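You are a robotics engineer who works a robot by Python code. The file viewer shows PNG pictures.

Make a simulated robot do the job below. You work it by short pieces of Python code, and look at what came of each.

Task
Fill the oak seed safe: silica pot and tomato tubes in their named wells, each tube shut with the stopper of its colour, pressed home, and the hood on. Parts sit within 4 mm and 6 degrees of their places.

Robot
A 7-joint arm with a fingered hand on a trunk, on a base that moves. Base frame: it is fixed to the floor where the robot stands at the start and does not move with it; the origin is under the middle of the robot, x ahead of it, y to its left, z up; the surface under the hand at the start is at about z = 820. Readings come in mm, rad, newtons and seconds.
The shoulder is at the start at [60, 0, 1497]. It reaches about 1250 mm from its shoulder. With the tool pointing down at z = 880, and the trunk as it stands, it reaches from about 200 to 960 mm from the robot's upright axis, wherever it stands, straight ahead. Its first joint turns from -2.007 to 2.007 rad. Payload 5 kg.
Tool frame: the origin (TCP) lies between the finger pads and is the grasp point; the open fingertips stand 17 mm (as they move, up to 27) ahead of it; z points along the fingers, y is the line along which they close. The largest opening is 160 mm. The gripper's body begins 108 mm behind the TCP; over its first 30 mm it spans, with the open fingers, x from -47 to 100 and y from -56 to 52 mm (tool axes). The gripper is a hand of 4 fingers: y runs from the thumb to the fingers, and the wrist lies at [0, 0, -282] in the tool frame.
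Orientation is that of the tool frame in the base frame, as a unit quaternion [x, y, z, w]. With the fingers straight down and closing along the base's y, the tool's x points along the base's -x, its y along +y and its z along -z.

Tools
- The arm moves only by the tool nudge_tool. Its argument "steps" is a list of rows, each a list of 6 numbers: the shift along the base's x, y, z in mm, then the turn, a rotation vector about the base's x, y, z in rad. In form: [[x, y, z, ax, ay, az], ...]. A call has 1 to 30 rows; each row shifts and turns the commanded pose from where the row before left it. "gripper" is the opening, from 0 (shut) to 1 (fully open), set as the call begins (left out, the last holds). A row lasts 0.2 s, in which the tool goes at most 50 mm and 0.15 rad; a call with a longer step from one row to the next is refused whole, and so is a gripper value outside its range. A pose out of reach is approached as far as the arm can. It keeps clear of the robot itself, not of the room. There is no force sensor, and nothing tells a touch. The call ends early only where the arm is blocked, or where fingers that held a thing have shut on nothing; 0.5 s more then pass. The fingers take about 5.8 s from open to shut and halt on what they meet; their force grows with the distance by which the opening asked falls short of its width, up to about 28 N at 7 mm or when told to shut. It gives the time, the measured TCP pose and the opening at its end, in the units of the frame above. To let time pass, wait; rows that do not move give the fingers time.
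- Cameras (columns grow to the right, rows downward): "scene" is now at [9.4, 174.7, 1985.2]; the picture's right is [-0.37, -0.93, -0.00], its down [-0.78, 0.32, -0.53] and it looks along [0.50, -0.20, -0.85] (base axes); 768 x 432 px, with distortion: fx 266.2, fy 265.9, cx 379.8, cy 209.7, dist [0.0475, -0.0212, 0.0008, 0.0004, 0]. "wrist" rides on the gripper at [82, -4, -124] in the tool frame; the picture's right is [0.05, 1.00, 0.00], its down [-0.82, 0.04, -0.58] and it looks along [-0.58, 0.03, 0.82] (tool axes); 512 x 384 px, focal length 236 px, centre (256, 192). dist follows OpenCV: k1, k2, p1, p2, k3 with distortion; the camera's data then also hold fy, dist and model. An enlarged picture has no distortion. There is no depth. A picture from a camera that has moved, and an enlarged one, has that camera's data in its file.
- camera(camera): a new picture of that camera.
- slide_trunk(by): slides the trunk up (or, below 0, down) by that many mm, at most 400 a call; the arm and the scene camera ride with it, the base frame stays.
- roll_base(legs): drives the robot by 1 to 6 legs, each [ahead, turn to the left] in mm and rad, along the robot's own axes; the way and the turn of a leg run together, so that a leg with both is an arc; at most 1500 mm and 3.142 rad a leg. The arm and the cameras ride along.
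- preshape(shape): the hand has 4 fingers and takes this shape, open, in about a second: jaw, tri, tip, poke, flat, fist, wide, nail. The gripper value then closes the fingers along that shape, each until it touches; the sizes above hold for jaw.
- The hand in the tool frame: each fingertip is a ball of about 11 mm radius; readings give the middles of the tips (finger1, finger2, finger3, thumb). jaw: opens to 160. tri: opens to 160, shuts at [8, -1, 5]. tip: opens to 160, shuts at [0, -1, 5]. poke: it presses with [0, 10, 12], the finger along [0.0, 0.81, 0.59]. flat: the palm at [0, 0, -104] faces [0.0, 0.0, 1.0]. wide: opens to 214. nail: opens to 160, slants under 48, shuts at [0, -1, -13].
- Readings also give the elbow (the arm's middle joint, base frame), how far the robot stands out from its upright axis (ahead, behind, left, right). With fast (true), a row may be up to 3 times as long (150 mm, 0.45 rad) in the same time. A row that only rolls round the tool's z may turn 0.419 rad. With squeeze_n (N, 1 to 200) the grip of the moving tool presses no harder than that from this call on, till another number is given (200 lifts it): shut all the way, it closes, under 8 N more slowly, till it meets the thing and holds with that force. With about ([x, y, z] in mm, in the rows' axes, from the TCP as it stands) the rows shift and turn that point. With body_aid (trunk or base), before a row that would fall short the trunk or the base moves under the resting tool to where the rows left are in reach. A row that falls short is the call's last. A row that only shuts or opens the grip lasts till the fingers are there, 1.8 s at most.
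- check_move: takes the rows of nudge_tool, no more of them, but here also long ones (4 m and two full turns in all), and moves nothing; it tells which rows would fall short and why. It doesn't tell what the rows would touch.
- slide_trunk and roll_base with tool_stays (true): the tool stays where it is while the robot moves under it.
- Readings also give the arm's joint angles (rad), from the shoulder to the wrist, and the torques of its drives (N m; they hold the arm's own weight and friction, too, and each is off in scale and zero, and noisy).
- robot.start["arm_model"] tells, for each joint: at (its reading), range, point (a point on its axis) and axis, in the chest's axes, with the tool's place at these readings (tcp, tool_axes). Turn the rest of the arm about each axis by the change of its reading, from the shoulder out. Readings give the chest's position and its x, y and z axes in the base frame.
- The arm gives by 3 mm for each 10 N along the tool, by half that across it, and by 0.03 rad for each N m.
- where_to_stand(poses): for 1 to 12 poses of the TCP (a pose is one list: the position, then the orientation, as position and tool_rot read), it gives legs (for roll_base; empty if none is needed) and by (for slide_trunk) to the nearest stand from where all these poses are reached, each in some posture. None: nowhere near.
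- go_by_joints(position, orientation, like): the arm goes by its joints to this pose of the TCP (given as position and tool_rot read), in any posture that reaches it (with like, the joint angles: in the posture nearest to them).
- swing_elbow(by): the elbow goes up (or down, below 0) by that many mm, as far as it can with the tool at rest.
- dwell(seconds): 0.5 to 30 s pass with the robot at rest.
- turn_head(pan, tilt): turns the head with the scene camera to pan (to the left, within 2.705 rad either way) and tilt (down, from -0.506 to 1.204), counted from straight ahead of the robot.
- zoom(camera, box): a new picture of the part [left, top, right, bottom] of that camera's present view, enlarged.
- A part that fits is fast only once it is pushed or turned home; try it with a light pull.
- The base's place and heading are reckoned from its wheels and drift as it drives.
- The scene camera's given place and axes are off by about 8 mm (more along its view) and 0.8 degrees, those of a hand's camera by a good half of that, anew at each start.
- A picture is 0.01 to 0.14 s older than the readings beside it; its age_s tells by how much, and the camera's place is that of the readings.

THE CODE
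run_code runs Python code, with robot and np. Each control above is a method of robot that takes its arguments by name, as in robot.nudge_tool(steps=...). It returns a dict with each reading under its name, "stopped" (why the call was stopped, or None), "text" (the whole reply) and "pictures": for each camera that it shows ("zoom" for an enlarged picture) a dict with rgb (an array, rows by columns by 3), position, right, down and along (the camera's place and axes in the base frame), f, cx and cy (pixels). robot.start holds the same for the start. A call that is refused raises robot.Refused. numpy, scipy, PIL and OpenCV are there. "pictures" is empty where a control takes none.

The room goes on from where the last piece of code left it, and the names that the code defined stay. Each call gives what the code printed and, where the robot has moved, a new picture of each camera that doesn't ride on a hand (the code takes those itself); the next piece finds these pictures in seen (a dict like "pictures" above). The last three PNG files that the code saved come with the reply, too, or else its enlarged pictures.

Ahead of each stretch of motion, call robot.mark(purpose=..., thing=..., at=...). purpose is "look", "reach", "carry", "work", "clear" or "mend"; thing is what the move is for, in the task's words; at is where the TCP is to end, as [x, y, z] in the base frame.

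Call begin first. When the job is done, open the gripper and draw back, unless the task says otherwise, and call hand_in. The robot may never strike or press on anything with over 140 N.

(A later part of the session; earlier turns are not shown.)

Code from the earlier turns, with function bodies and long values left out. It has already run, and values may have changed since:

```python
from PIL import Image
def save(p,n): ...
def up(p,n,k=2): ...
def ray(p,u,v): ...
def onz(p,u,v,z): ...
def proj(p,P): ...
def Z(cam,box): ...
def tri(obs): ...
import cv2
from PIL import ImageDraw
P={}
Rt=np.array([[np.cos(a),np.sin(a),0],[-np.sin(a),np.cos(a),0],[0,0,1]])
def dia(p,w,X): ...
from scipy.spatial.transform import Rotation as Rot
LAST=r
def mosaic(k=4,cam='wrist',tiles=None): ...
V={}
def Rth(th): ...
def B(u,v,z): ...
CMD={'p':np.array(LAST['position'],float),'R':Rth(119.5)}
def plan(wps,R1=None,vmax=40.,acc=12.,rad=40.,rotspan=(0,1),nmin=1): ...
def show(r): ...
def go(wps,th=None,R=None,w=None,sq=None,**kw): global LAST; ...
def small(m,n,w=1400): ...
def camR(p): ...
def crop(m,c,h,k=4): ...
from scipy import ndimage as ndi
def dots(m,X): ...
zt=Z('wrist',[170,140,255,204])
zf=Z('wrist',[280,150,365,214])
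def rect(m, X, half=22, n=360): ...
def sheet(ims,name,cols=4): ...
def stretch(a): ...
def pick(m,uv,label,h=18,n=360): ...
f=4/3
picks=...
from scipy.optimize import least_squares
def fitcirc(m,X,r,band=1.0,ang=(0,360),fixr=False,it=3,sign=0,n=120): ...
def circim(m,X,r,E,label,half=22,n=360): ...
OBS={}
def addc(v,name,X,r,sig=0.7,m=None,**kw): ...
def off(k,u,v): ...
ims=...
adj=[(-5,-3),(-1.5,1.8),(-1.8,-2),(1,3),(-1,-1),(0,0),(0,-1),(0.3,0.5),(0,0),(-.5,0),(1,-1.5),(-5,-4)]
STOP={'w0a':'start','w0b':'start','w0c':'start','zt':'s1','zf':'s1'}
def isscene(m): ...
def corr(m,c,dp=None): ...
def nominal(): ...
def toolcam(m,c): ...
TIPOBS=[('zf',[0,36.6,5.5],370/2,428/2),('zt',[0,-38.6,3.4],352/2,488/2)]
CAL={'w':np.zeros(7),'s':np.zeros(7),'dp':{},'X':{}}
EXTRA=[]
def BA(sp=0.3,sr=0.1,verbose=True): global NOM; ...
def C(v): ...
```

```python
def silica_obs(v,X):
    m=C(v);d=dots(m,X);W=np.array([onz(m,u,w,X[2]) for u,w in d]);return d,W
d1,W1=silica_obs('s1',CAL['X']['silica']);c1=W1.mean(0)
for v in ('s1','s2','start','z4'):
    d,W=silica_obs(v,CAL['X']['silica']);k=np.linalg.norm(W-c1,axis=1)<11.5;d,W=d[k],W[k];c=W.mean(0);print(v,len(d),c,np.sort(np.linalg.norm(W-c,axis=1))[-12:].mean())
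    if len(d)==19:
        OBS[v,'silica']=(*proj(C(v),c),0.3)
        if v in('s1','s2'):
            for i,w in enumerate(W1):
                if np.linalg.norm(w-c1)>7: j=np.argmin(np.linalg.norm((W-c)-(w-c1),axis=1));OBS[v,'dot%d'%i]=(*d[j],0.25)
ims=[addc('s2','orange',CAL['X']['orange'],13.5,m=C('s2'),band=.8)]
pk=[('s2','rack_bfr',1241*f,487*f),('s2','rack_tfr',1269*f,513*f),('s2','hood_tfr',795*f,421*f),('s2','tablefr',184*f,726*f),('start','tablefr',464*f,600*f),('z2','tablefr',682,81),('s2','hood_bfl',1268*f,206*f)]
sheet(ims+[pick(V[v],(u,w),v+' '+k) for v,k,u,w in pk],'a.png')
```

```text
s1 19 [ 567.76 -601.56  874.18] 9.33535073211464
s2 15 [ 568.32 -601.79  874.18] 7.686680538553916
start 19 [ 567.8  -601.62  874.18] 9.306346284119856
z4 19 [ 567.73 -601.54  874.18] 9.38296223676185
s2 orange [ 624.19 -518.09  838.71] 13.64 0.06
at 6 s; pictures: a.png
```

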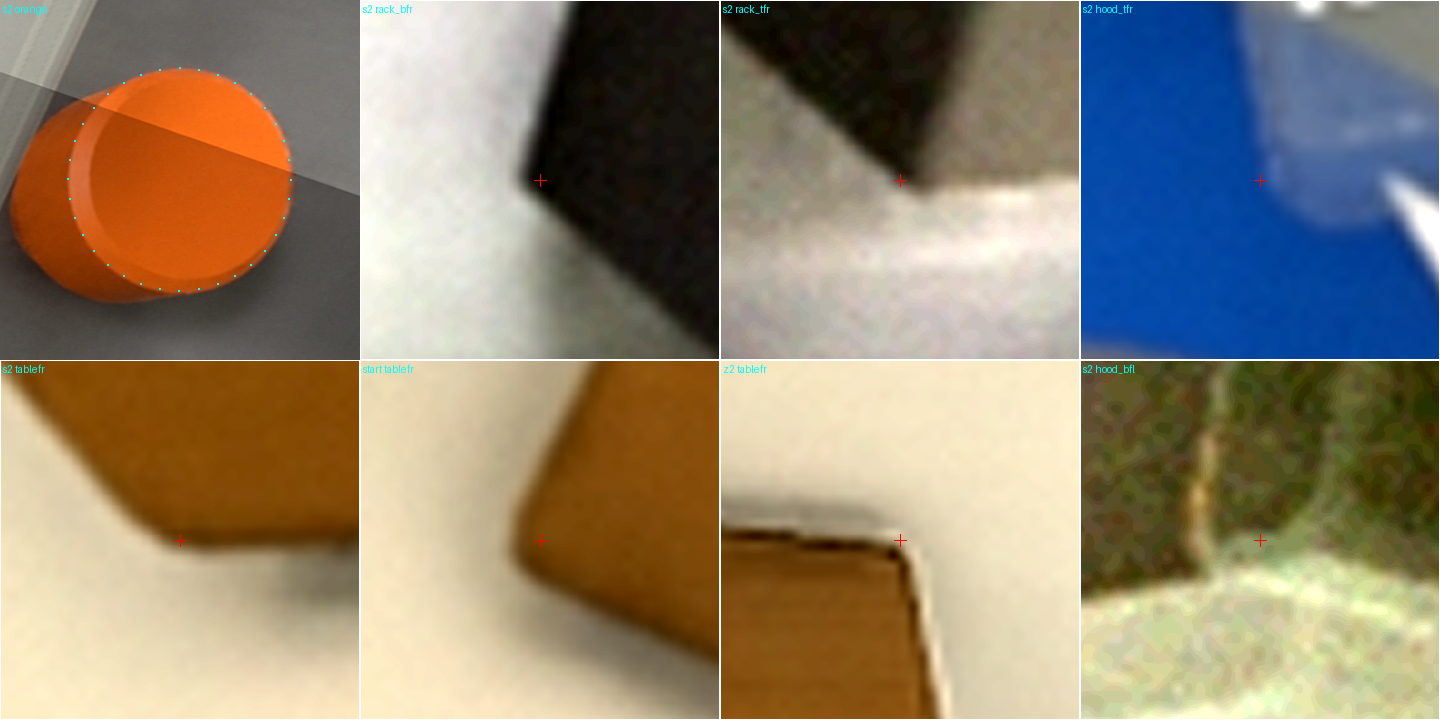

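```python
_mos=mosaic
def mosaic(k=4,tiles=None):
    m=_mos(k,tiles=tiles);full=robot.camera(camera='wrist')['pictures']['wrist']['rgb'];W,H=512,384
    ref=cv2.resize(full,(W*k,H*k),interpolation=cv2.INTER_CUBIC);out=ref.copy()
    for i in range(k):
        for j in range(k):
            if tiles is not None and (i,j) not in tiles: continue
            s=np.s_[i*H:(i+1)*H,j*W:(j+1)*W];t=m['rgb'][s].astype(float)
            out[s]=np.clip(t*(ref[s].mean((0,1))/t.mean((0,1))),0,255)
    m['rgb']=out;return m
V['s2']=mosaic()
v='s2';d,W=silica_obs(v,CAL['X']['silica']);k=np.linalg.norm(W-c1,axis=1)<11.5;d,W=d[k],W[k];c=W.mean(0);print(len(d),c,np.sort(np.linalg.norm(W-c,axis=1))[-12:].mean())
OBS[v,'silica']=(*proj(C(v),c),0.3)
for i,w in enumerate(W1):
    if np.linalg.norm(w-c1)>7: j=np.argmin(np.linalg.norm((W-c)-(w-c1),axis=1));OBS[v,'dot%d'%i]=(*d[j],0.25)
for (v,k,u,w),a,s in zip(pk,[(-2,.6),(1.5,1.5),(1.5,5),(-2.5,2),(-4,2.5),(.5,0),(-4.7,3.5)],[1,1,2,1.5,1.5,1,2]): OBS[v,k]=(u+a[0],w+a[1],s)
OBS['s1','hood_bfl']=(1138*f-9.5,229*f-1,2);del OBS['z4','hood_bfl'],OBS['w0b','hood_bfl']
BA()
def Test(m):  # tool pose from the camera's pose
    R=camR(m)@NOM[1].T;return np.array(m['position'])-R@NOM[0],R
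for k in ('start','s1','s2'):
    p,R=Test(V[k]);print(k,p,V[k]['tcp'],(Rot.from_matrix(R)*Rth(80).inv()).as_rotvec(degrees=True))
```

```text
15 [ 568.32 -601.79  874.18] 7.688010411113129
  s1 [('silica', [7.3, -1.1]), ('dot12', [-26.9, -1.3]), ('dot16', [8.6, 0.9]), ('dot19', [55.4, 0.5])]
  s2 [('dot12', [2.1, 0.9]), ('dot16', [-2.0, -0.7]), ('hood_tfr', [1.3, -3.8])]
  tip [ 0.37 -0.12]
  tip [-0.51 -0.02]
cost 454.6441203688657 dof 44
w [-0.61 -1.93 -4.64  0.37 -0.46 -0.85] 0.0021 +- [0.65 0.58 1.52 0.15 0.16 0.24 0.  ]
s [-8.2  -0.06  0.52 -0.39  0.09 -0.54] -0.0011
 dp s1 [-0.11 -0.39 -0.11  0.05 -0.22 -0.01]
 dp s2 [ 0.16  0.35  0.15 -0.1   0.25  0.01]
 dp start [-0.06  0.04 -0.04  0.02  0.02  0.03]
  orange [ 623.72 -518.03  834.75] [1.2  0.89 1.85] table [ 797.95 -143.74]
  pepper [ 580.93 -412.7   902.04] [1.23 1.01 1.57] table [708.84 -73.13]
  purple [ 684.31 -427.15  833.2 ] [1.45 1.15 1.88] table [805.93 -34.8 ]
  silica [ 568.8  -602.77  870.91] [0.82 0.74 1.45] table [ 791.87 -244.53]
  hood_bfl [ 596.72 -465.5   816.3 ] [2.35 1.96 4.94] table [ 748.58 -111.31]
  hood_tfr [ 547.08 -581.3   892.4 ] [0.91 0.73 1.73] table [ 762.4  -236.54]
  rack_bfr [ 679.76 -493.22  812.82] [2.14 1.17 2.83] table [834.51 -94.55]
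  rack_tfr [ 682.75 -492.11  827.56] [2.12 1.15 2.68] table [836.56 -92.11]
  hood_tnr [ 330.18 -480.68  889.8 ] [1.62 1.71 2.58] table [ 524.07 -255.78]
  hood_bnr [ 330.28 -480.99  814.7 ] [1.39 1.55 2.16] table [ 524.32 -255.99]
  dot0 [ 563.27 -591.5   883.52] [0.93 0.76 1.75] table [ 781.51 -237.45]
  dot1 [ 555.7 -596.3  884.3] [0.9  0.77 1.76] table [ 777.28 -245.35]
  dot2 [ 558.73 -592.87  884.1 ] [0.92 0.77 1.78] table [ 778.24 -240.87]
  dot3 [ 554.97 -600.91  883.98] [0.89 0.78 1.72] table [ 778.92 -249.73]
  dot4 [ 563.27 -591.5   883.52] [0.93 0.76 1.75] table [ 781.51 -237.45]
  dot7 [ 556.64 -605.4   883.54] [0.87 0.78 1.68] table [ 782.58 -252.81]
  dot8 [ 568.03 -592.51  882.88] [0.93 0.76 1.71] table [ 786.15 -235.98]
  dot12 [ 573.63 -621.54  840.47] [1.01 0.99 2.24] table [ 805.32 -258.5 ]
  dot14 [ 571.72 -595.65  882.42] [0.93 0.76 1.67] table [ 790.91 -236.9 ]
  dot16 [ 582.26 -621.57  836.39] [1.03 0.97 2.2 ] table [ 812.85 -254.26]
  dot17 [ 573.34 -600.08  882.23] [0.92 0.77 1.65] table [ 794.5  -239.95]
  dot18 [ 583.62 -617.78  845.53] [0.99 0.89 1.97] table [ 812.17 -250.3 ]
  dot19 [ 580.71 -605.16  867.38] [0.95 0.81 1.76] table [ 803.42 -240.75]
  tablefr [ 533.14 -893.74  817.74] [1.3  1.43 1.96] table [ 904.12 -515.34]
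start [ 288.57 -676.54 1105.45] [ 289.1 -676.1 1105.2] [-0.01 -0.   39.5 ]
s1 [ 549.11 -597.7   984.31] [ 548.9 -598.1  985.1] [0.22 0.12 0.02]
s2 [ 568.37 -603.29  898.95] [ 567.9 -602.9  898.4] [-0.15  0.02 -0.06]
at 6 s; pictures: 086_zoom.png, 087_zoom.png, 088_zoom.png
```

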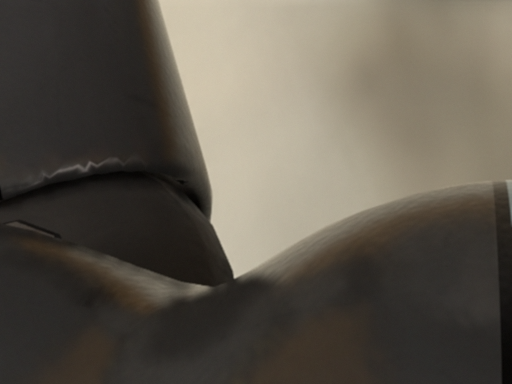

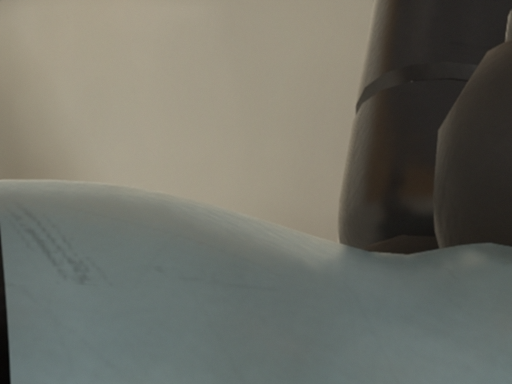

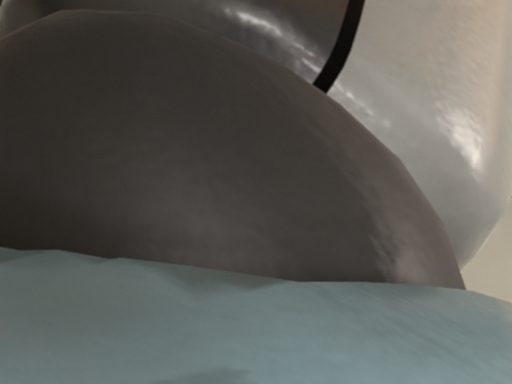

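```python
for k in list(OBS):
    if k[1].startswith('dot'): del OBS[k]
CAL['X']={k:x for k,x in CAL['X'].items() if not k.startswith('dot')}
X=CAL['X']['silica']
for v in ('s1','s2','start','z4'):
    d,W=silica_obs(v,X);k=np.linalg.norm(W-X,axis=1)<12;d,W=d[k],W[k];c=W.mean(0);print(v,len(d),c)
    OBS[v,'silica']=(*proj(C(v),c),0.3)
    if v=='s1': W1=W-c
    if v in('s1','s2'):
        for i,w in enumerate(W1):
            if np.linalg.norm(w)>7: j=np.argmin(np.linalg.norm((W-c)-w,axis=1));OBS[v,'dot%d'%i]=(*d[j],0.25)
EXTRA[:]=[lambda X:[(X[k][2]-X['silica'][2])/.05 for k in X if k.startswith('dot')], lambda X:[(X[k][2]-X['rack_bfr'][2])/.5 for k in ('hood_bfl','hood_bnr')]]
BA()
p,R=Test(V['s2']);m=corr(V['s2'],CAL['w']);X=onz(m,*OBS['s2','silica'][:2],CAL['X']['silica'][2]);print('pot in tool frame',R.T@(X-p))
Image.new('RGB',(8,8)).save('a.png')
```

```text
s1 19 [ 568.53 -603.31  870.91]
s2 19 [ 569.49 -604.67  870.91]
start 19 [ 569.06 -602.78  870.91]
z4 19 [ 568.83 -602.81  870.91]
  tip [ 0.41 -0.43]
  tip [-0.53  0.21]
cost 22.2753114794557 dof 57
w [-1.54 -2.89 -4.19  0.   -0.16 -0.44] -0.0004 +- [0.65 0.57 1.5  0.14 0.16 0.24 0.  ]
s [ 3.73 -2.26  3.76 -0.29 -0.17 -0.34] 0.0021
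 dp s1 [ 0.08 -0.31  0.32 -0.12 -0.09  0.06]
 dp s2 [-0.08  0.26 -0.26  0.07  0.03 -0.03]
 dp start [-0.    0.06 -0.06 -0.    0.06 -0.02]
  orange [ 621.94 -518.67  840.85] [1.19 0.87 1.81] table [ 796.72 -145.17]
  pepper [ 580.06 -415.4   906.37] [1.22 0.99 1.56] table [709.41 -75.91]
  purple [ 682.72 -429.25  838.75] [1.44 1.13 1.85] table [805.58 -37.41]
  silica [ 567.64 -602.57  875.96] [0.82 0.73 1.41] table [ 790.76 -244.93]
  hood_bfl [ 596.53 -466.77  821.37] [1.36 1.13 2.1 ] table [ 749.04 -112.51]
  hood_tfr [ 546.65 -580.88  896.03] [0.9  0.72 1.67] table [ 761.82 -236.38]
  rack_bfr [ 676.13 -494.75  821.34] [1.66 1.07 2.05] table [832.1  -97.67]
  rack_tfr [ 679.5  -493.56  835.  ] [2.04 1.11 2.53] table [834.45 -94.97]
  hood_tnr [ 330.7  -481.21  895.3 ] [1.61 1.67 2.54] table [ 524.79 -255.97]
  hood_bnr [ 331.07 -481.    821.33] [1.36 1.49 2.02] table [ 525.   -255.62]
  tablefr [ 533.74 -893.21  815.86] [1.3  1.43 1.91] table [ 904.38 -514.58]
  dot0 [ 559.3  -598.49  875.96] [0.81 0.72 1.41] table [ 781.5  -245.48]
  dot1 [ 562.44 -594.85  875.96] [0.82 0.72 1.41] table [ 782.44 -240.77]
  dot2 [ 558.39 -603.21  875.96] [0.81 0.72 1.41] table [ 783.03 -250.05]
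  dot3 [ 566.98 -593.29  875.96] [0.83 0.72 1.41] table [ 785.62 -237.17]
  dot6 [ 559.95 -607.76  875.96] [0.8  0.73 1.41] table [ 786.63 -253.23]
  dot7 [ 571.69 -594.2   875.96] [0.83 0.72 1.41] table [ 790.17 -235.65]
  dot11 [ 563.59 -610.91  875.96] [0.81 0.74 1.41] table [ 791.35 -254.19]
  dot13 [ 575.32 -597.36  875.96] [0.83 0.73 1.41] table [ 794.89 -236.61]
  dot15 [ 568.31 -611.83  875.96] [0.81 0.74 1.41] table [ 795.91 -252.67]
  dot16 [ 576.9  -601.91  875.96] [0.83 0.73 1.41] table [ 798.5  -239.79]
  dot17 [ 572.84 -610.27  875.96] [0.82 0.74 1.41] table [ 799.09 -249.07]
  dot18 [ 575.98 -606.63  875.96] [0.82 0.74 1.41] table [ 800.03 -244.36]
pot in tool frame [ 0.47 -0.04 22.98]
at 6 s; pictures: a.png
```

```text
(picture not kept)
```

```python
def grip(w,sq=None,n=1):
    global LAST
    args={'steps':[[0,0,0,0,0,0]]*n,'gripper':w/160}
    if sq is not None: args['squeeze_n']=sq
    LAST=robot.nudge_tool(**args);show(LAST);return LAST
def rel(dx=0,dy=0,dz=0): return CMD['p']+np.array([dx,dy,dz],float)
def hand(box=(192,100,320,196)):
    m=dict(Z('wrist',box));m['tcp']=np.array(LAST['position']);m['q']=np.array(LAST['tool_rot']);m['tips']=np.array(LAST['fingertips']);return m
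robot.mark(purpose='reach',thing='silica pot',at=[568,-602,869])
go([rel(0,0,-30)],acc=6)
grip(0,15)
h=hand((185,115,325,220));up(h,'a.png',2);V['s3']=h
```

```text
t 7.4 pos [568.4, -601.5, 870.0] err [0.7 0.  0. ] roterr(deg) [-0.07, 0.15, -0.02] w 52.2 stop None
  tips [[31.2, 124.9, -15.4], [0.5, 36.1, 5.5], [-30.4, 125.0, -15.2], [-0.3, -38.9, 3.2]] tq [0.91, -49.77, 1.73, -10.91, 0.01, 0.02, 0.25]
t 9.1 pos [568.5, -601.6, 869.6] err [ 0.8 -0.1 -0.4] roterr(deg) [-0.22, 0.08, -0.02] w 30.2 stop None
  tips [[30.2, 114.1, -5.4], [0.1, 23.1, 5.7], [-29.8, 114.2, -6.0], [-0.4, -26.5, 2.3]] tq [1.22, -49.81, 0.79, -11.91, -0.02, -0.04, 0.32]
at 9 s; pictures: scene, a.png
```

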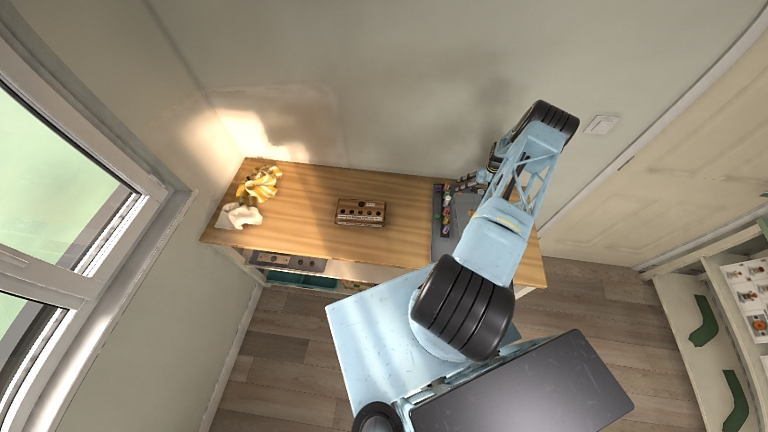

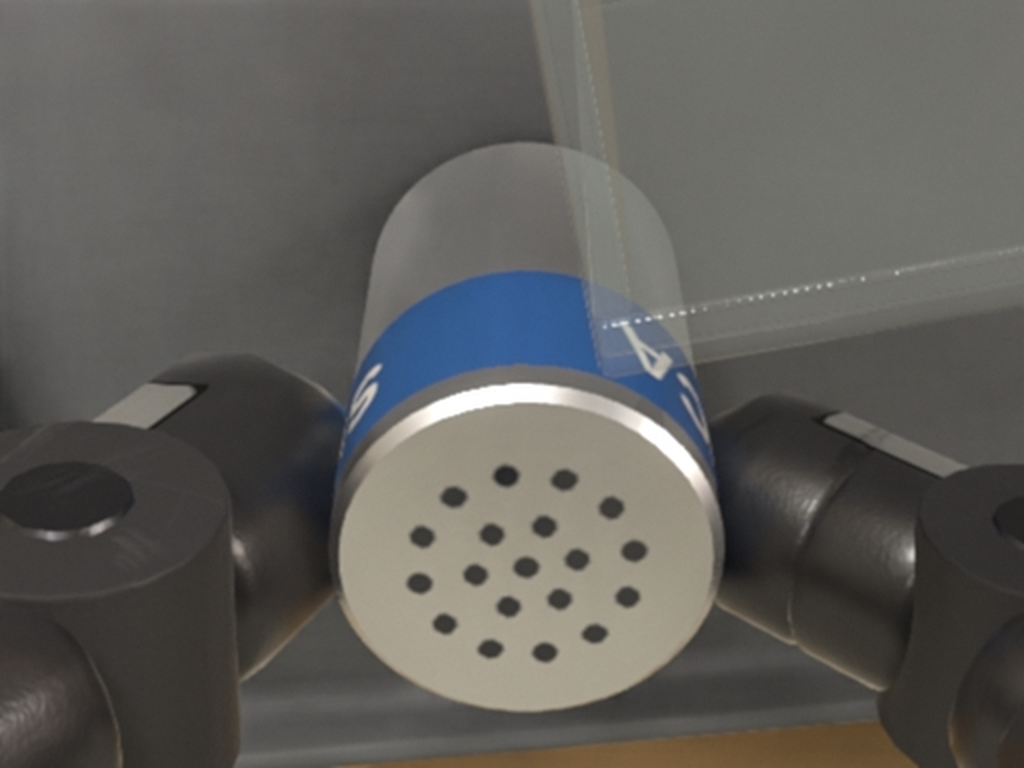

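```python
ws=onz(C('z7'),757/2,248/2,860);print(ws,Rt@ws)
robot.mark(purpose='carry',thing='silica pot',at=[float(ws[0]),float(ws[1]),875])
t=Rt@ws
go([rel(0,0,125),B(t[0]+8,t[1]-40,975)],rad=45,vmax=45)
V['s4']=mosaic();small(V['s4'],'a.png',1536)
```

```text
[728.23 -15.65 860.  ] [641.52 344.98 860.  ]
t 12.6 pos [682.3, -179.7, 979.6] err [ -33.2 -125.3    4.6] roterr(deg) [-0.22, 0.08, -0.02] w 2.3 stop stopped in row 14: the held thing left the tool; the commanded pose is now the measured one
  tips [[30.6, 123.5, -13.8], [0.0, 10.2, 6.5], [-30.2, 123.7, -13.8], [0.3, -16.4, 4.3]] tq [2.51, -43.83, -0.38, -7.97, 0.04, -0.14, 0.18]
clock: 12.6
position: [682.3, -179.7, 979.6]
tool_rot: [0.338, 0.941, -0.002, 0.0]
gripper_width: 2.3
shape: tip
fingertips: [[30.6, 123.5, -13.8], [0.0, 10.2, 6.5], [-30.2, 123.7, -13.8], [0.3, -16.4, 4.3]]
joint angles: [0.326, 1.096, 0.056, 1.733, -0.169, 0.316, -1.021]
joint torques: [2.51, -43.83, -0.38, -7.97, 0.04, -0.14, 0.18]
elbow: [499.1, -144.1, 1687.8]
joints allow a turn about the tool's z of: [5.061, -2.793]
trunk travel left (down, up): [-852.0, 138.0]
robot x, y, heading: [3.5, 1.9, 0.0]
stands out: [802.0, 310.0, 350.0, 350.0]
chest position: [1.6, 0.7, 1497.3]
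chest axes: [[1.0, 0.0001, -0.0003], [-0.0001, 1.0, -0.0005], [0.0003, 0.0005, 1.0]]
head pan, tilt: [-0.382, 1.007]
stopped in row 14: the held thing left the tool; the commanded pose is now the measured one
Traceback (most recent call last):
  File "code19", line 4, in <module>
    go([rel(0,0,125),B(t[0]+8,t[1]-40,975)],rad=45,vmax=45)
    ~~^^^^^^^^^^^^^^^^^^^^^^^^^^^^^^^^^^^^^^^^^^^^^^^^^^^^^
  File "code9", line 38, in go
    if r['stopped']: print(r['text']); raise RuntimeError('stopped')
                                       ^^^^^^^^^^^^^^^^^^^^^^^^^^^^^
RuntimeError: stopped
at 13 s; pictures: scene
```

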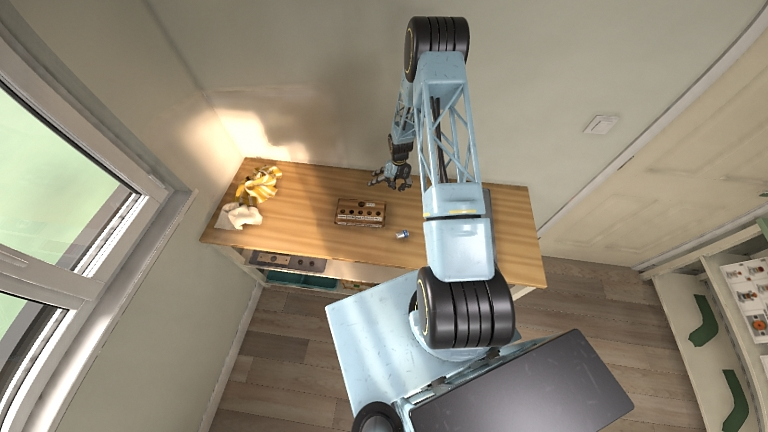

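```python
CMD['p']=np.array(LAST['position'],float)
za=Z('scene',[370,215,434,251]);up(za,'b.png',1)
V['m1']=mosaic();small(V['m1'],'a.png',1536)
zb=Z('scene',[370,215,434,251]);up(zb,'c.png',2)
```

```text
at 15 s; pictures: b.png, a.png, c.png
```

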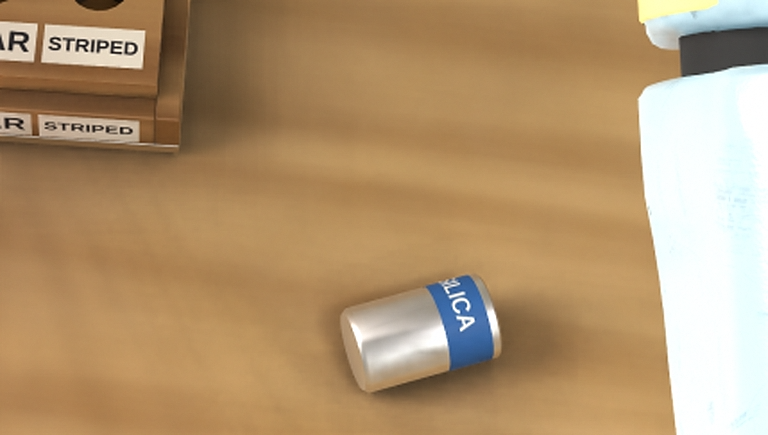

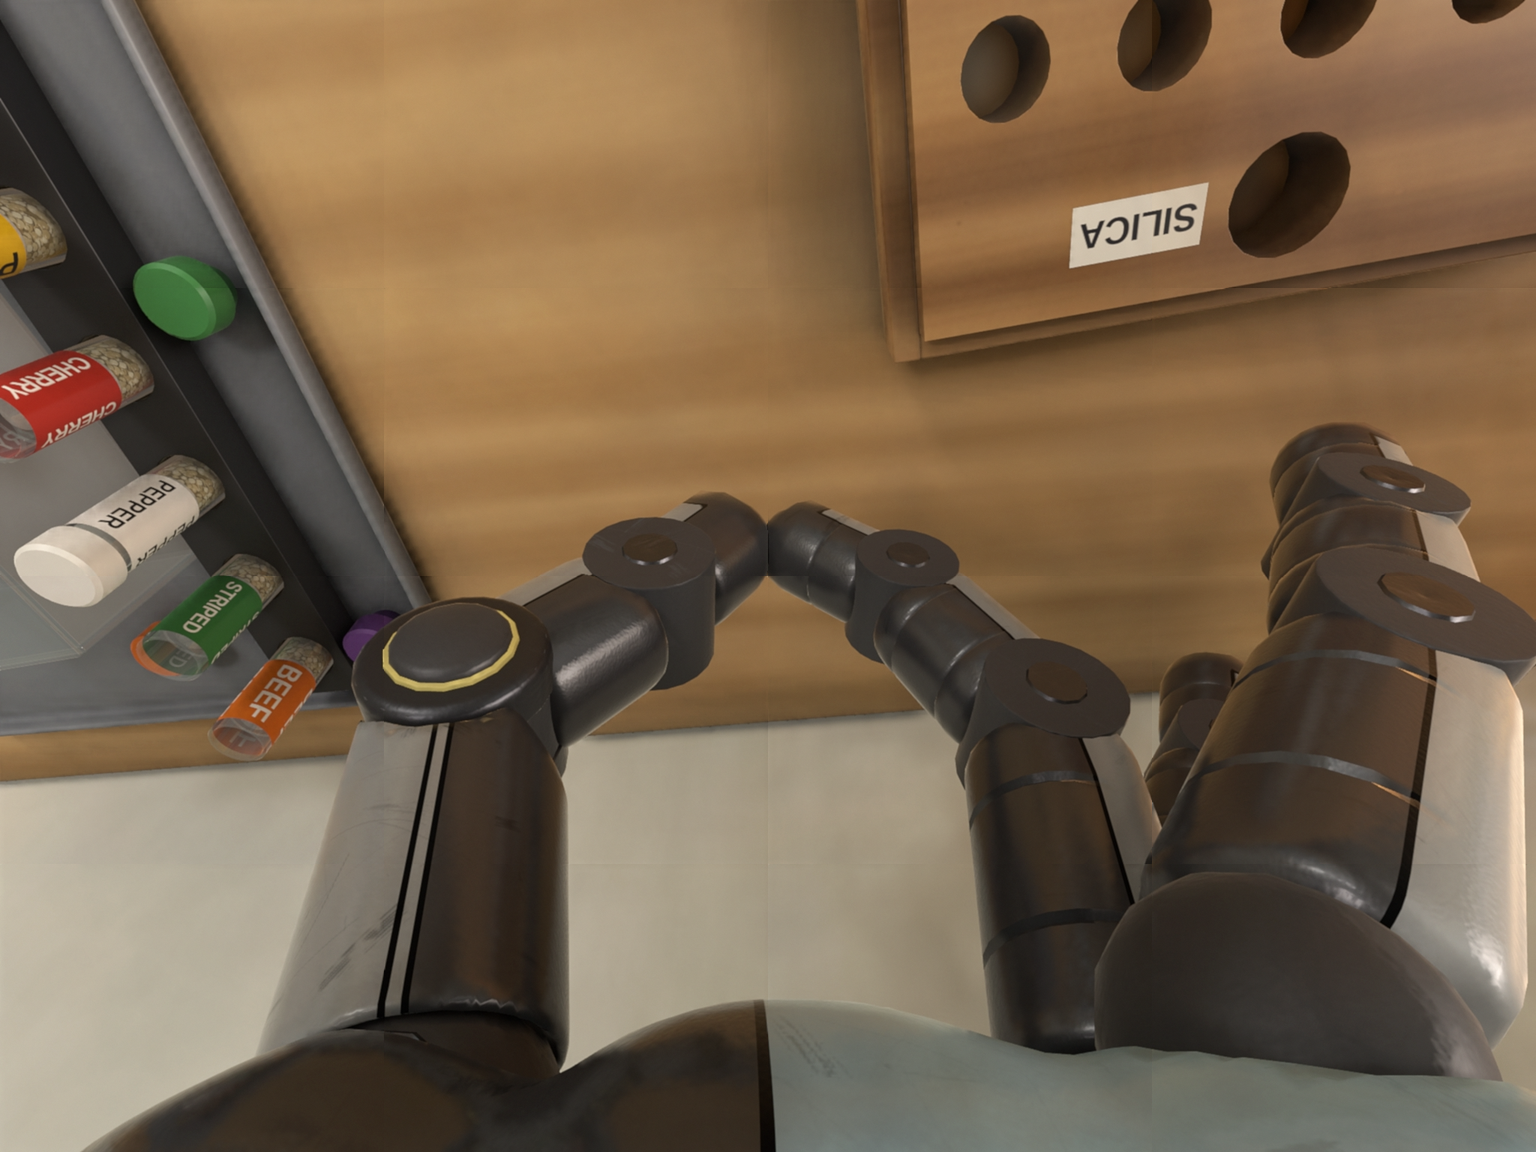

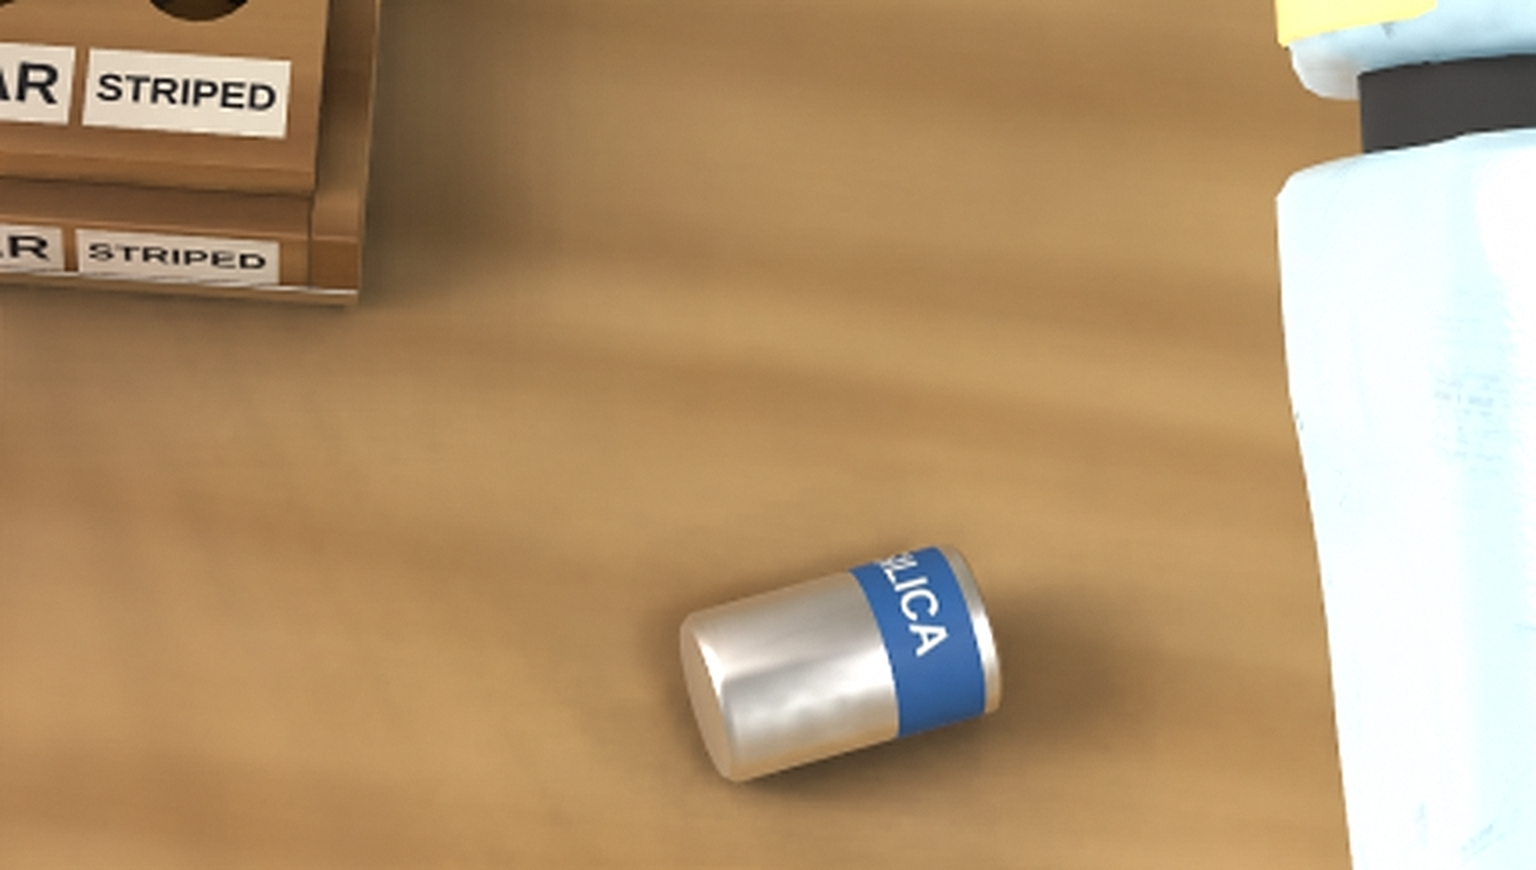

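```python
V['z8']=Z('scene',[330,194,394,230]);V['zb']=zb
print(V['z8']['position'],V['z7']['position'])
ims=[]
Wn=['w_cherry','w_plum','w_beef','w_pear','w_striped','w_silica']
X,e=tri([(C('z7'),757/2,248/2),(C('m1'),1290*f,196*f)]);print(X,e);zd=X[2]
for k,(u,v) in zip(Wn,[(308,419),(519,432),(731,445),(943,459),(1156,472),(757,248)]):
    X=onz(C('z7'),u/2,v/2,zd);r0=17.8 if k=='w_silica' else 13
    ims.append(addc('z7',k,X,r0,m=C('z7'),band=1.2,sign=1,sig=0.5))
    if k in('w_striped','w_silica'): ims.append(addc('m1',k,X,r0,m=C('m1'),band=2.5,sign=1,sig=.5))
    if k=='w_pear': ims.append(addc('m1',k,X,r0,m=C('m1'),band=2.5,sign=1,ang=(-150,70),sig=1))
ims.append(addc('m1','pepper',onz(C('m1'),56*f,575*f,906.4),12,m=C('m1'),band=1))
ims.append(addc('m1','green',onz(C('m1'),175*f,301*f,840),13.5,m=C('m1'),band=1))
ims.append(addc('z5','green',onz(C('z5'),246/2,227/2,840),13.5,m=C('z5'),band=.8))
sheet(ims,'a.png')
pk=[('m1','lab_nr',1072.5*f,208*f),('m1','lab_nl',1208*f,183*f),('m1','lab_fl',1200*f,244*f),('m1','lab_fr',1069*f,268*f),
('z7','lab_nr',1070/2,302/2),('z7','lab_nl',874/2,290/2),('z7','lab_fl',881/2,218/2),('z7','lab_fr',1075/2,230/2),
('m1','c_fr',926*f,341*f),('z7','c_fr',1310/2,183/2),('z7','c_nr',1275/2,673/2),('z7','c_nl',144/2,603/2)]
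sheet([pick(V[v],(u,w),v+' '+k) for v,k,u,w in pk],'b.png')
```

```text
[   9.6  175.1 1985.2] [   9.4  174.7 1985.2]
[735.32 -17.   850.92] [1.1, 1.1]
z7 w_cherry [728.23  83.74 850.92] 12.69 0.04
z7 w_plum [709.05  44.   850.92] 12.69 0.04
z7 w_beef [689.86   4.31 850.92] 12.7 0.04
z7 w_pear [670.65 -35.39 850.92] 12.7 0.04
m1 w_pear [672.53 -35.27 850.92] 12.82 0.03
z7 w_striped [651.41 -75.16 850.92] 12.7 0.04
m1 w_striped [652.87 -75.34 850.92] 12.86 0.03
z7 w_silica [733.98 -17.18 850.92] 17.69 0.04
m1 w_silica [736.71 -17.09 850.92] 17.83 0.04
m1 pepper [ 580.42 -417.63  906.4 ] 13.54 0.13
m1 green [ 538.36 -347.12  840.  ] 13.72 0.03
z5 green [ 537.27 -343.91  840.  ] 13.26 0.14
at 15 s; pictures: a.png, b.png
```

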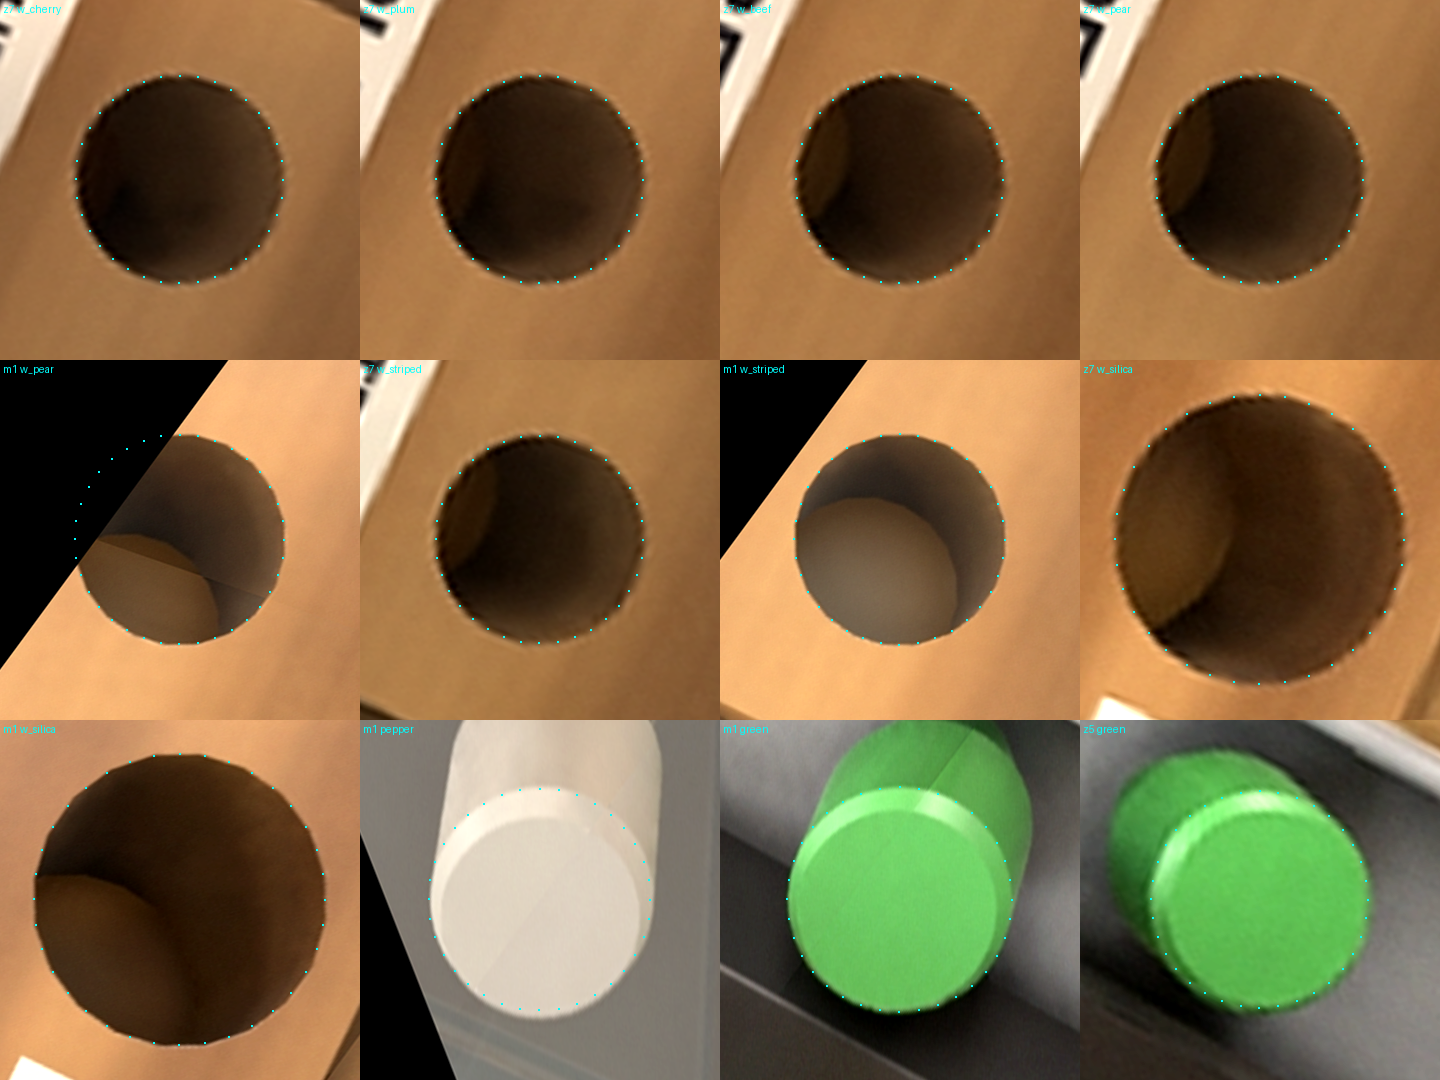

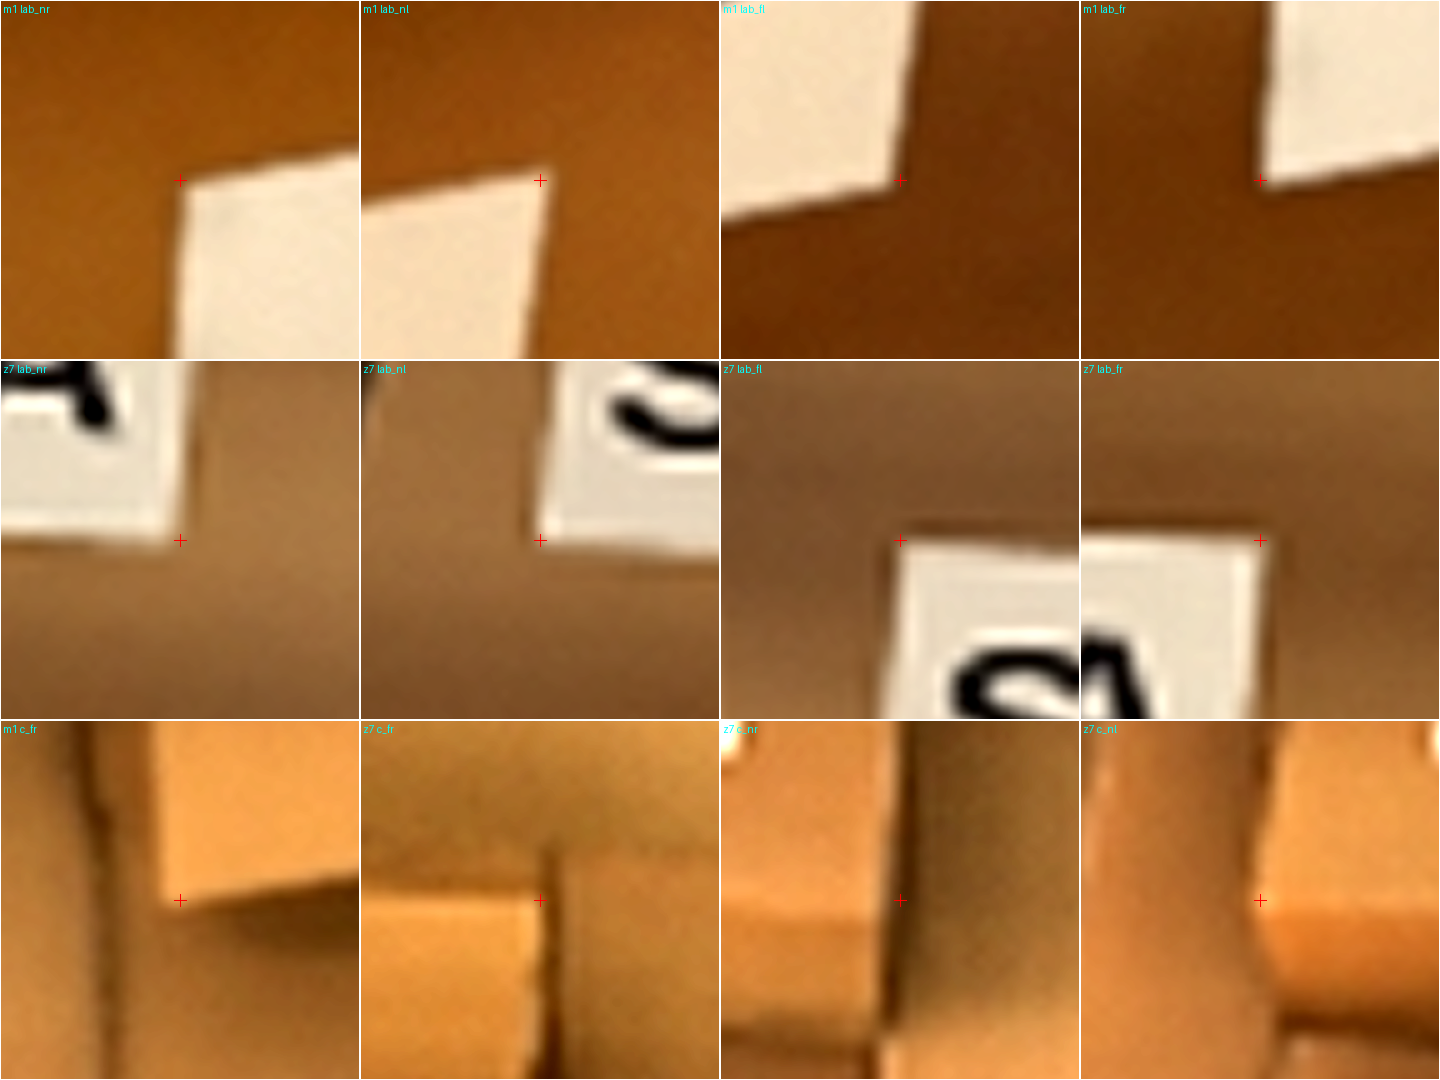

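```python
for (v,k,u,w),a in zip(pk,[(.5,.4),(1.4,-1.3),(-.4,.9),(.1,1.2),(-.5,1),(-.4,.7),(0,-.3),(1,-.3),(-1.8,1),(.4,-.6),(-1.2,2),(-.8,1)]): OBS[v,k]=(u+a[0],w+a[1],.5)
_=addc('m1','pepper',[580.45,-419.5,906.4],12.2,m=C('m1'),band=.4)
OBS['z5','green']=(*OBS['z5','green'][:2],1.5)
DECK=Wn+['c_fr','c_nr','c_nl','c_fl']
EXTRA.append(lambda X:[(X[k][2]-X['w_silica'][2])/.1 for k in DECK if k in X]+[(X[k][2]-X['w_silica'][2]-.3)/.3 for k in X if k.startswith('lab_')]+[(X[k][2]-X['orange'][2])/.3 for k in ('green','purple','red','yellow') if k in X])
BA(verbose=False)
def dump():
    for k,d in CAL['dp'].items(): print(' dp',k,d)
    for k,x in CAL['X'].items():
        if not k.startswith(('dot','lab')): print(' ',k,x,CAL['sd'][k],'table',(Rt@x)[:2])
dump()
# pot size from the picture at the grasp
m=C('s3');Xs=CAL['X']['silica']
d=dots(m,Xs);W=np.array([onz(m,u,w,Xs[2]) for u,w in d]);W=W[np.linalg.norm(W-Xs,axis=1)<12.5];print(len(W),W.mean(0),np.sort(np.linalg.norm(W-W.mean(0),axis=1))[-12:].mean())
def drawcyl(m,top,ax,rings,k=2,im=None):
    im=im or Image.fromarray(m['rgb']).resize((m['rgb'].shape[1]*k,m['rgb'].shape[0]*k),Image.BICUBIC);d=ImageDraw.Draw(im)
    ax=np.array(ax,float);e1=np.cross(ax,[.3,.9,.1]);e1/=np.linalg.norm(e1);e2=np.cross(ax,e1)
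    for s,r in rings:
        for t in np.linspace(0,6.283,60,endpoint=False):
            u,v=k*proj(m,top-ax*s+r*(e1*np.cos(t)+e2*np.sin(t)));d.rectangle([u-1,v-1,u,v],fill='red')
    return im
drawcyl(m,W.mean(0),[0,0,1],[(1,16.5),(18,16.5),(54,16.5)]).save('a.png')
mb=C('zb');b=onz(mb,706/2,698/2,833);t=onz(mb,976/2,630/2,833);a_=(t-b)/np.linalg.norm(t-b);print(b,t,np.linalg.norm(t-b),Rt@b,Rt@t,np.degrees(np.arctan2(*(Rt@a_)[1::-1])))
drawcyl(mb,t,a_,[(0,16.5),(np.linalg.norm(t-b),16.5)]).save('b.png')
```

```text
m1 pepper [ 580.44 -419.81  906.4 ] 12.24 0.06
  tip [ 0.46 -0.65]
  tip [-0.53  0.42]
cost 30.237299386507573 dof 78
w [-1.67 -3.05 -4.36  0.04  0.   -0.14] -0.0001 +- [0.51 0.55 1.44 0.13 0.1  0.1  0.  ]
s [ 6.01 -4.68  3.74 -0.26 -0.3   0.03] 0.0025
 dp m1 [-0.01  0.01 -0.06  0.02 -0.    0.03]
 dp s1 [-0.04 -0.44  0.42 -0.12 -0.08  0.03]
 dp s2 [ 0.02  0.38 -0.3   0.08  0.03 -0.03]
 dp start [ 0.02  0.06 -0.06 -0.01  0.04 -0.04]
  orange [ 622.85 -517.85  840.6 ] [0.88 0.72 1.4 ] table [ 797.1 -144. ]
  pepper [ 580.58 -414.94  907.49] [0.79 0.75 1.26] table [709.64 -75.25]
  purple [ 683.07 -428.92  840.48] [0.92 0.8  1.4 ] table [805.72 -36.95]
  silica [ 567.76 -601.86  875.91] [0.75 0.65 1.28] table [ 790.52 -244.26]
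  hood_bfl [ 597.38 -465.72  821.59] [1.05 0.95 1.83] table [ 749.26 -111.18]
  hood_tfr [ 546.74 -580.18  896.18] [0.82 0.67 1.55] table [ 761.55 -235.74]
  rack_bfr [ 677.1  -493.97  821.57] [1.3  0.88 1.76] table [832.56 -96.51]
  rack_tfr [ 680.44 -492.84  835.28] [1.76 0.93 2.28] table [834.91 -93.88]
  hood_tnr [ 331.32 -479.52  895.53] [1.4  1.4  2.37] table [ 524.49 -254.2 ]
  hood_bnr [ 331.72 -478.97  821.56] [1.11 1.04 1.74] table [ 524.57 -253.53]
  tablefr [ 533.3  -892.43  813.97] [1.08 1.26 1.65] table [ 903.61 -514.13]
  w_pear [672.34 -35.48 855.12] [1.07 0.94 1.59] table [602.65 300.2 ]
  w_striped [652.84 -74.99 855.13] [1.01 0.86 1.59] table [605.13 256.2 ]
  w_silica [735.77 -17.6  855.13] [1.17 1.01 1.59] table [649.05 347.  ]
  green [ 538.95 -343.99  840.63] [0.9  0.93 1.41] table [638.47 -34.01]
  c_fr [ 707.44 -132.03  855.13] [1.06 0.84 1.6 ] table [680.74 233.45]
19 [ 568.21 -601.86  875.91] 9.362296829093864
[ 472.73 -110.27  833.  ] [ 466.22 -165.6   833.  ] 55.71345536465465 [465.74 136.81 833.  ] [487.32  85.44 833.  ] -67.21299380454049
at 15 s; pictures: a.png, b.png
```

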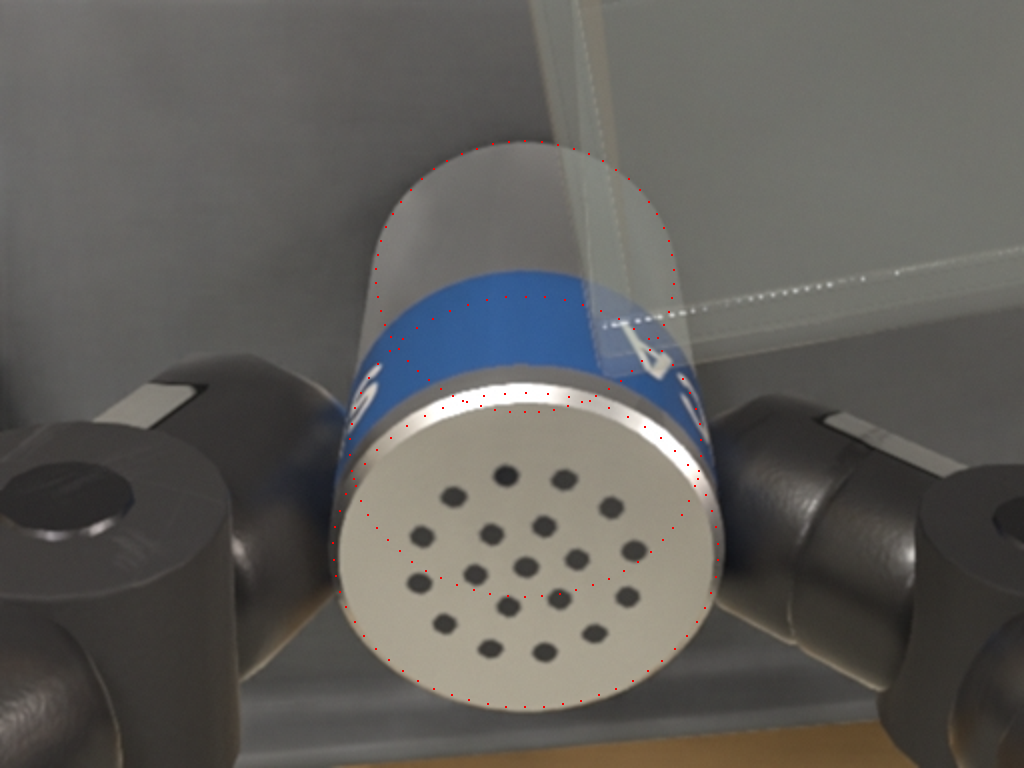

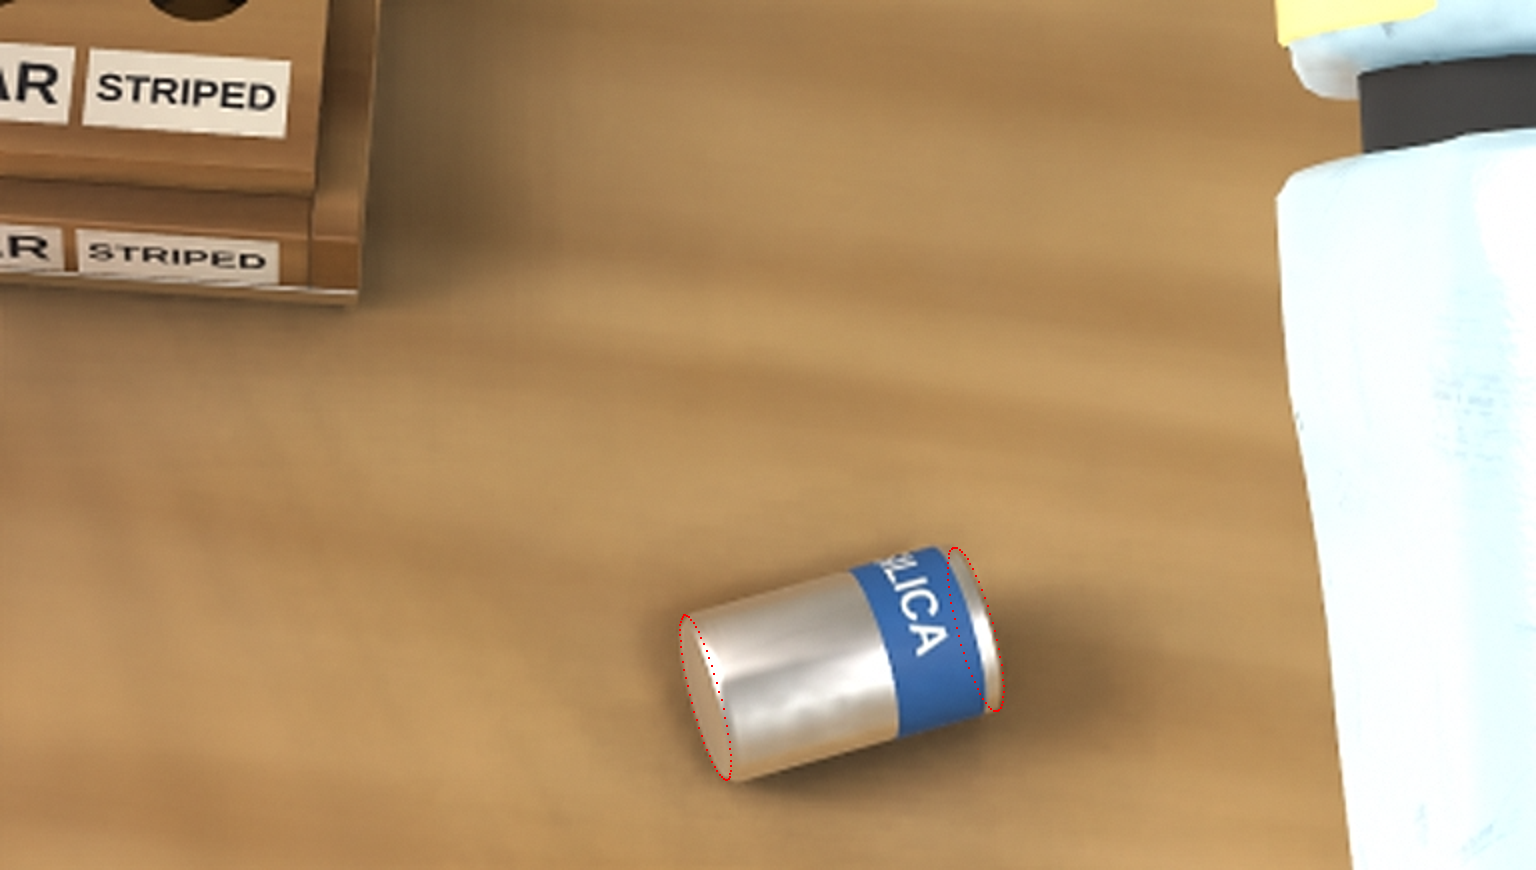

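```python
def Rtilt(th,al): return Rth(th)*Rot.from_euler('y',al,degrees=True)
TH=202.8
Rp=Rtilt(TH,-28);Rq=Rtilt(TH,62)
print(Rp.inv().apply(a_),Rq.inv().apply([0,0,1]),Rp.as_matrix()[:,0])
g=t-a_*12+[0,0,2];PIN=np.array([0,-.6,4.3]);pg=g-Rp.apply(PIN)
def chk(seq):
    p,R=CMD['p'],CMD['R'];rows=[]
    for q,S in seq:
        rows.append([*map(float,np.array(q)-p),*map(float,(S*R.inv()).as_rotvec())]);p,R=np.array(q),S
    print(robot.check_move(steps=rows)['text'])
ws=CAL['X']['w_silica']
chk([(pg+[0,0,60],Rp),(pg,Rp),(b+[0,0,40],Rq),(ws+[0,0,70],Rq),(ws+[0,0,17],Rq)])
chk([(pg+[0,0,60],Rp),(pg,Rp),(b+[0,0,40],Rtilt(TH,20)),(ws+[0,0,70],Rtilt(TH,20)),(ws+[0,0,17],Rtilt(TH,20))])
# depth of the wells
for k,r0 in(('w_striped',12.65),('w_silica',17.65)):
    X=CAL['X'][k];ims=[]
    for dz in (26,28,30,32): ims.append(circim(C('m1'),X-[0,0,dz],r0,None,str(dz)))
    sheet(ims,k+'.png')
```

```text
[ 0.88  0.   -0.47] [ 0.88  0.   -0.47] [-0.1  -0.88 -0.47]
every row is in reach
fingertips at the last pose, as now bent (base frame): [[624.0, -16.0, 901.0], [727.0, -23.0, 870.0], [627.0, 12.0, 848.0], [748.0, -23.0, 871.0]]
every row is in reach
fingertips at the last pose, as now bent (base frame): [[622.0, -32.0, 886.0], [728.0, -19.0, 867.0], [628.0, 24.0, 866.0], [748.0, -21.0, 869.0]]
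at 15 s; pictures: scene, w_striped.png, w_silica.png
```

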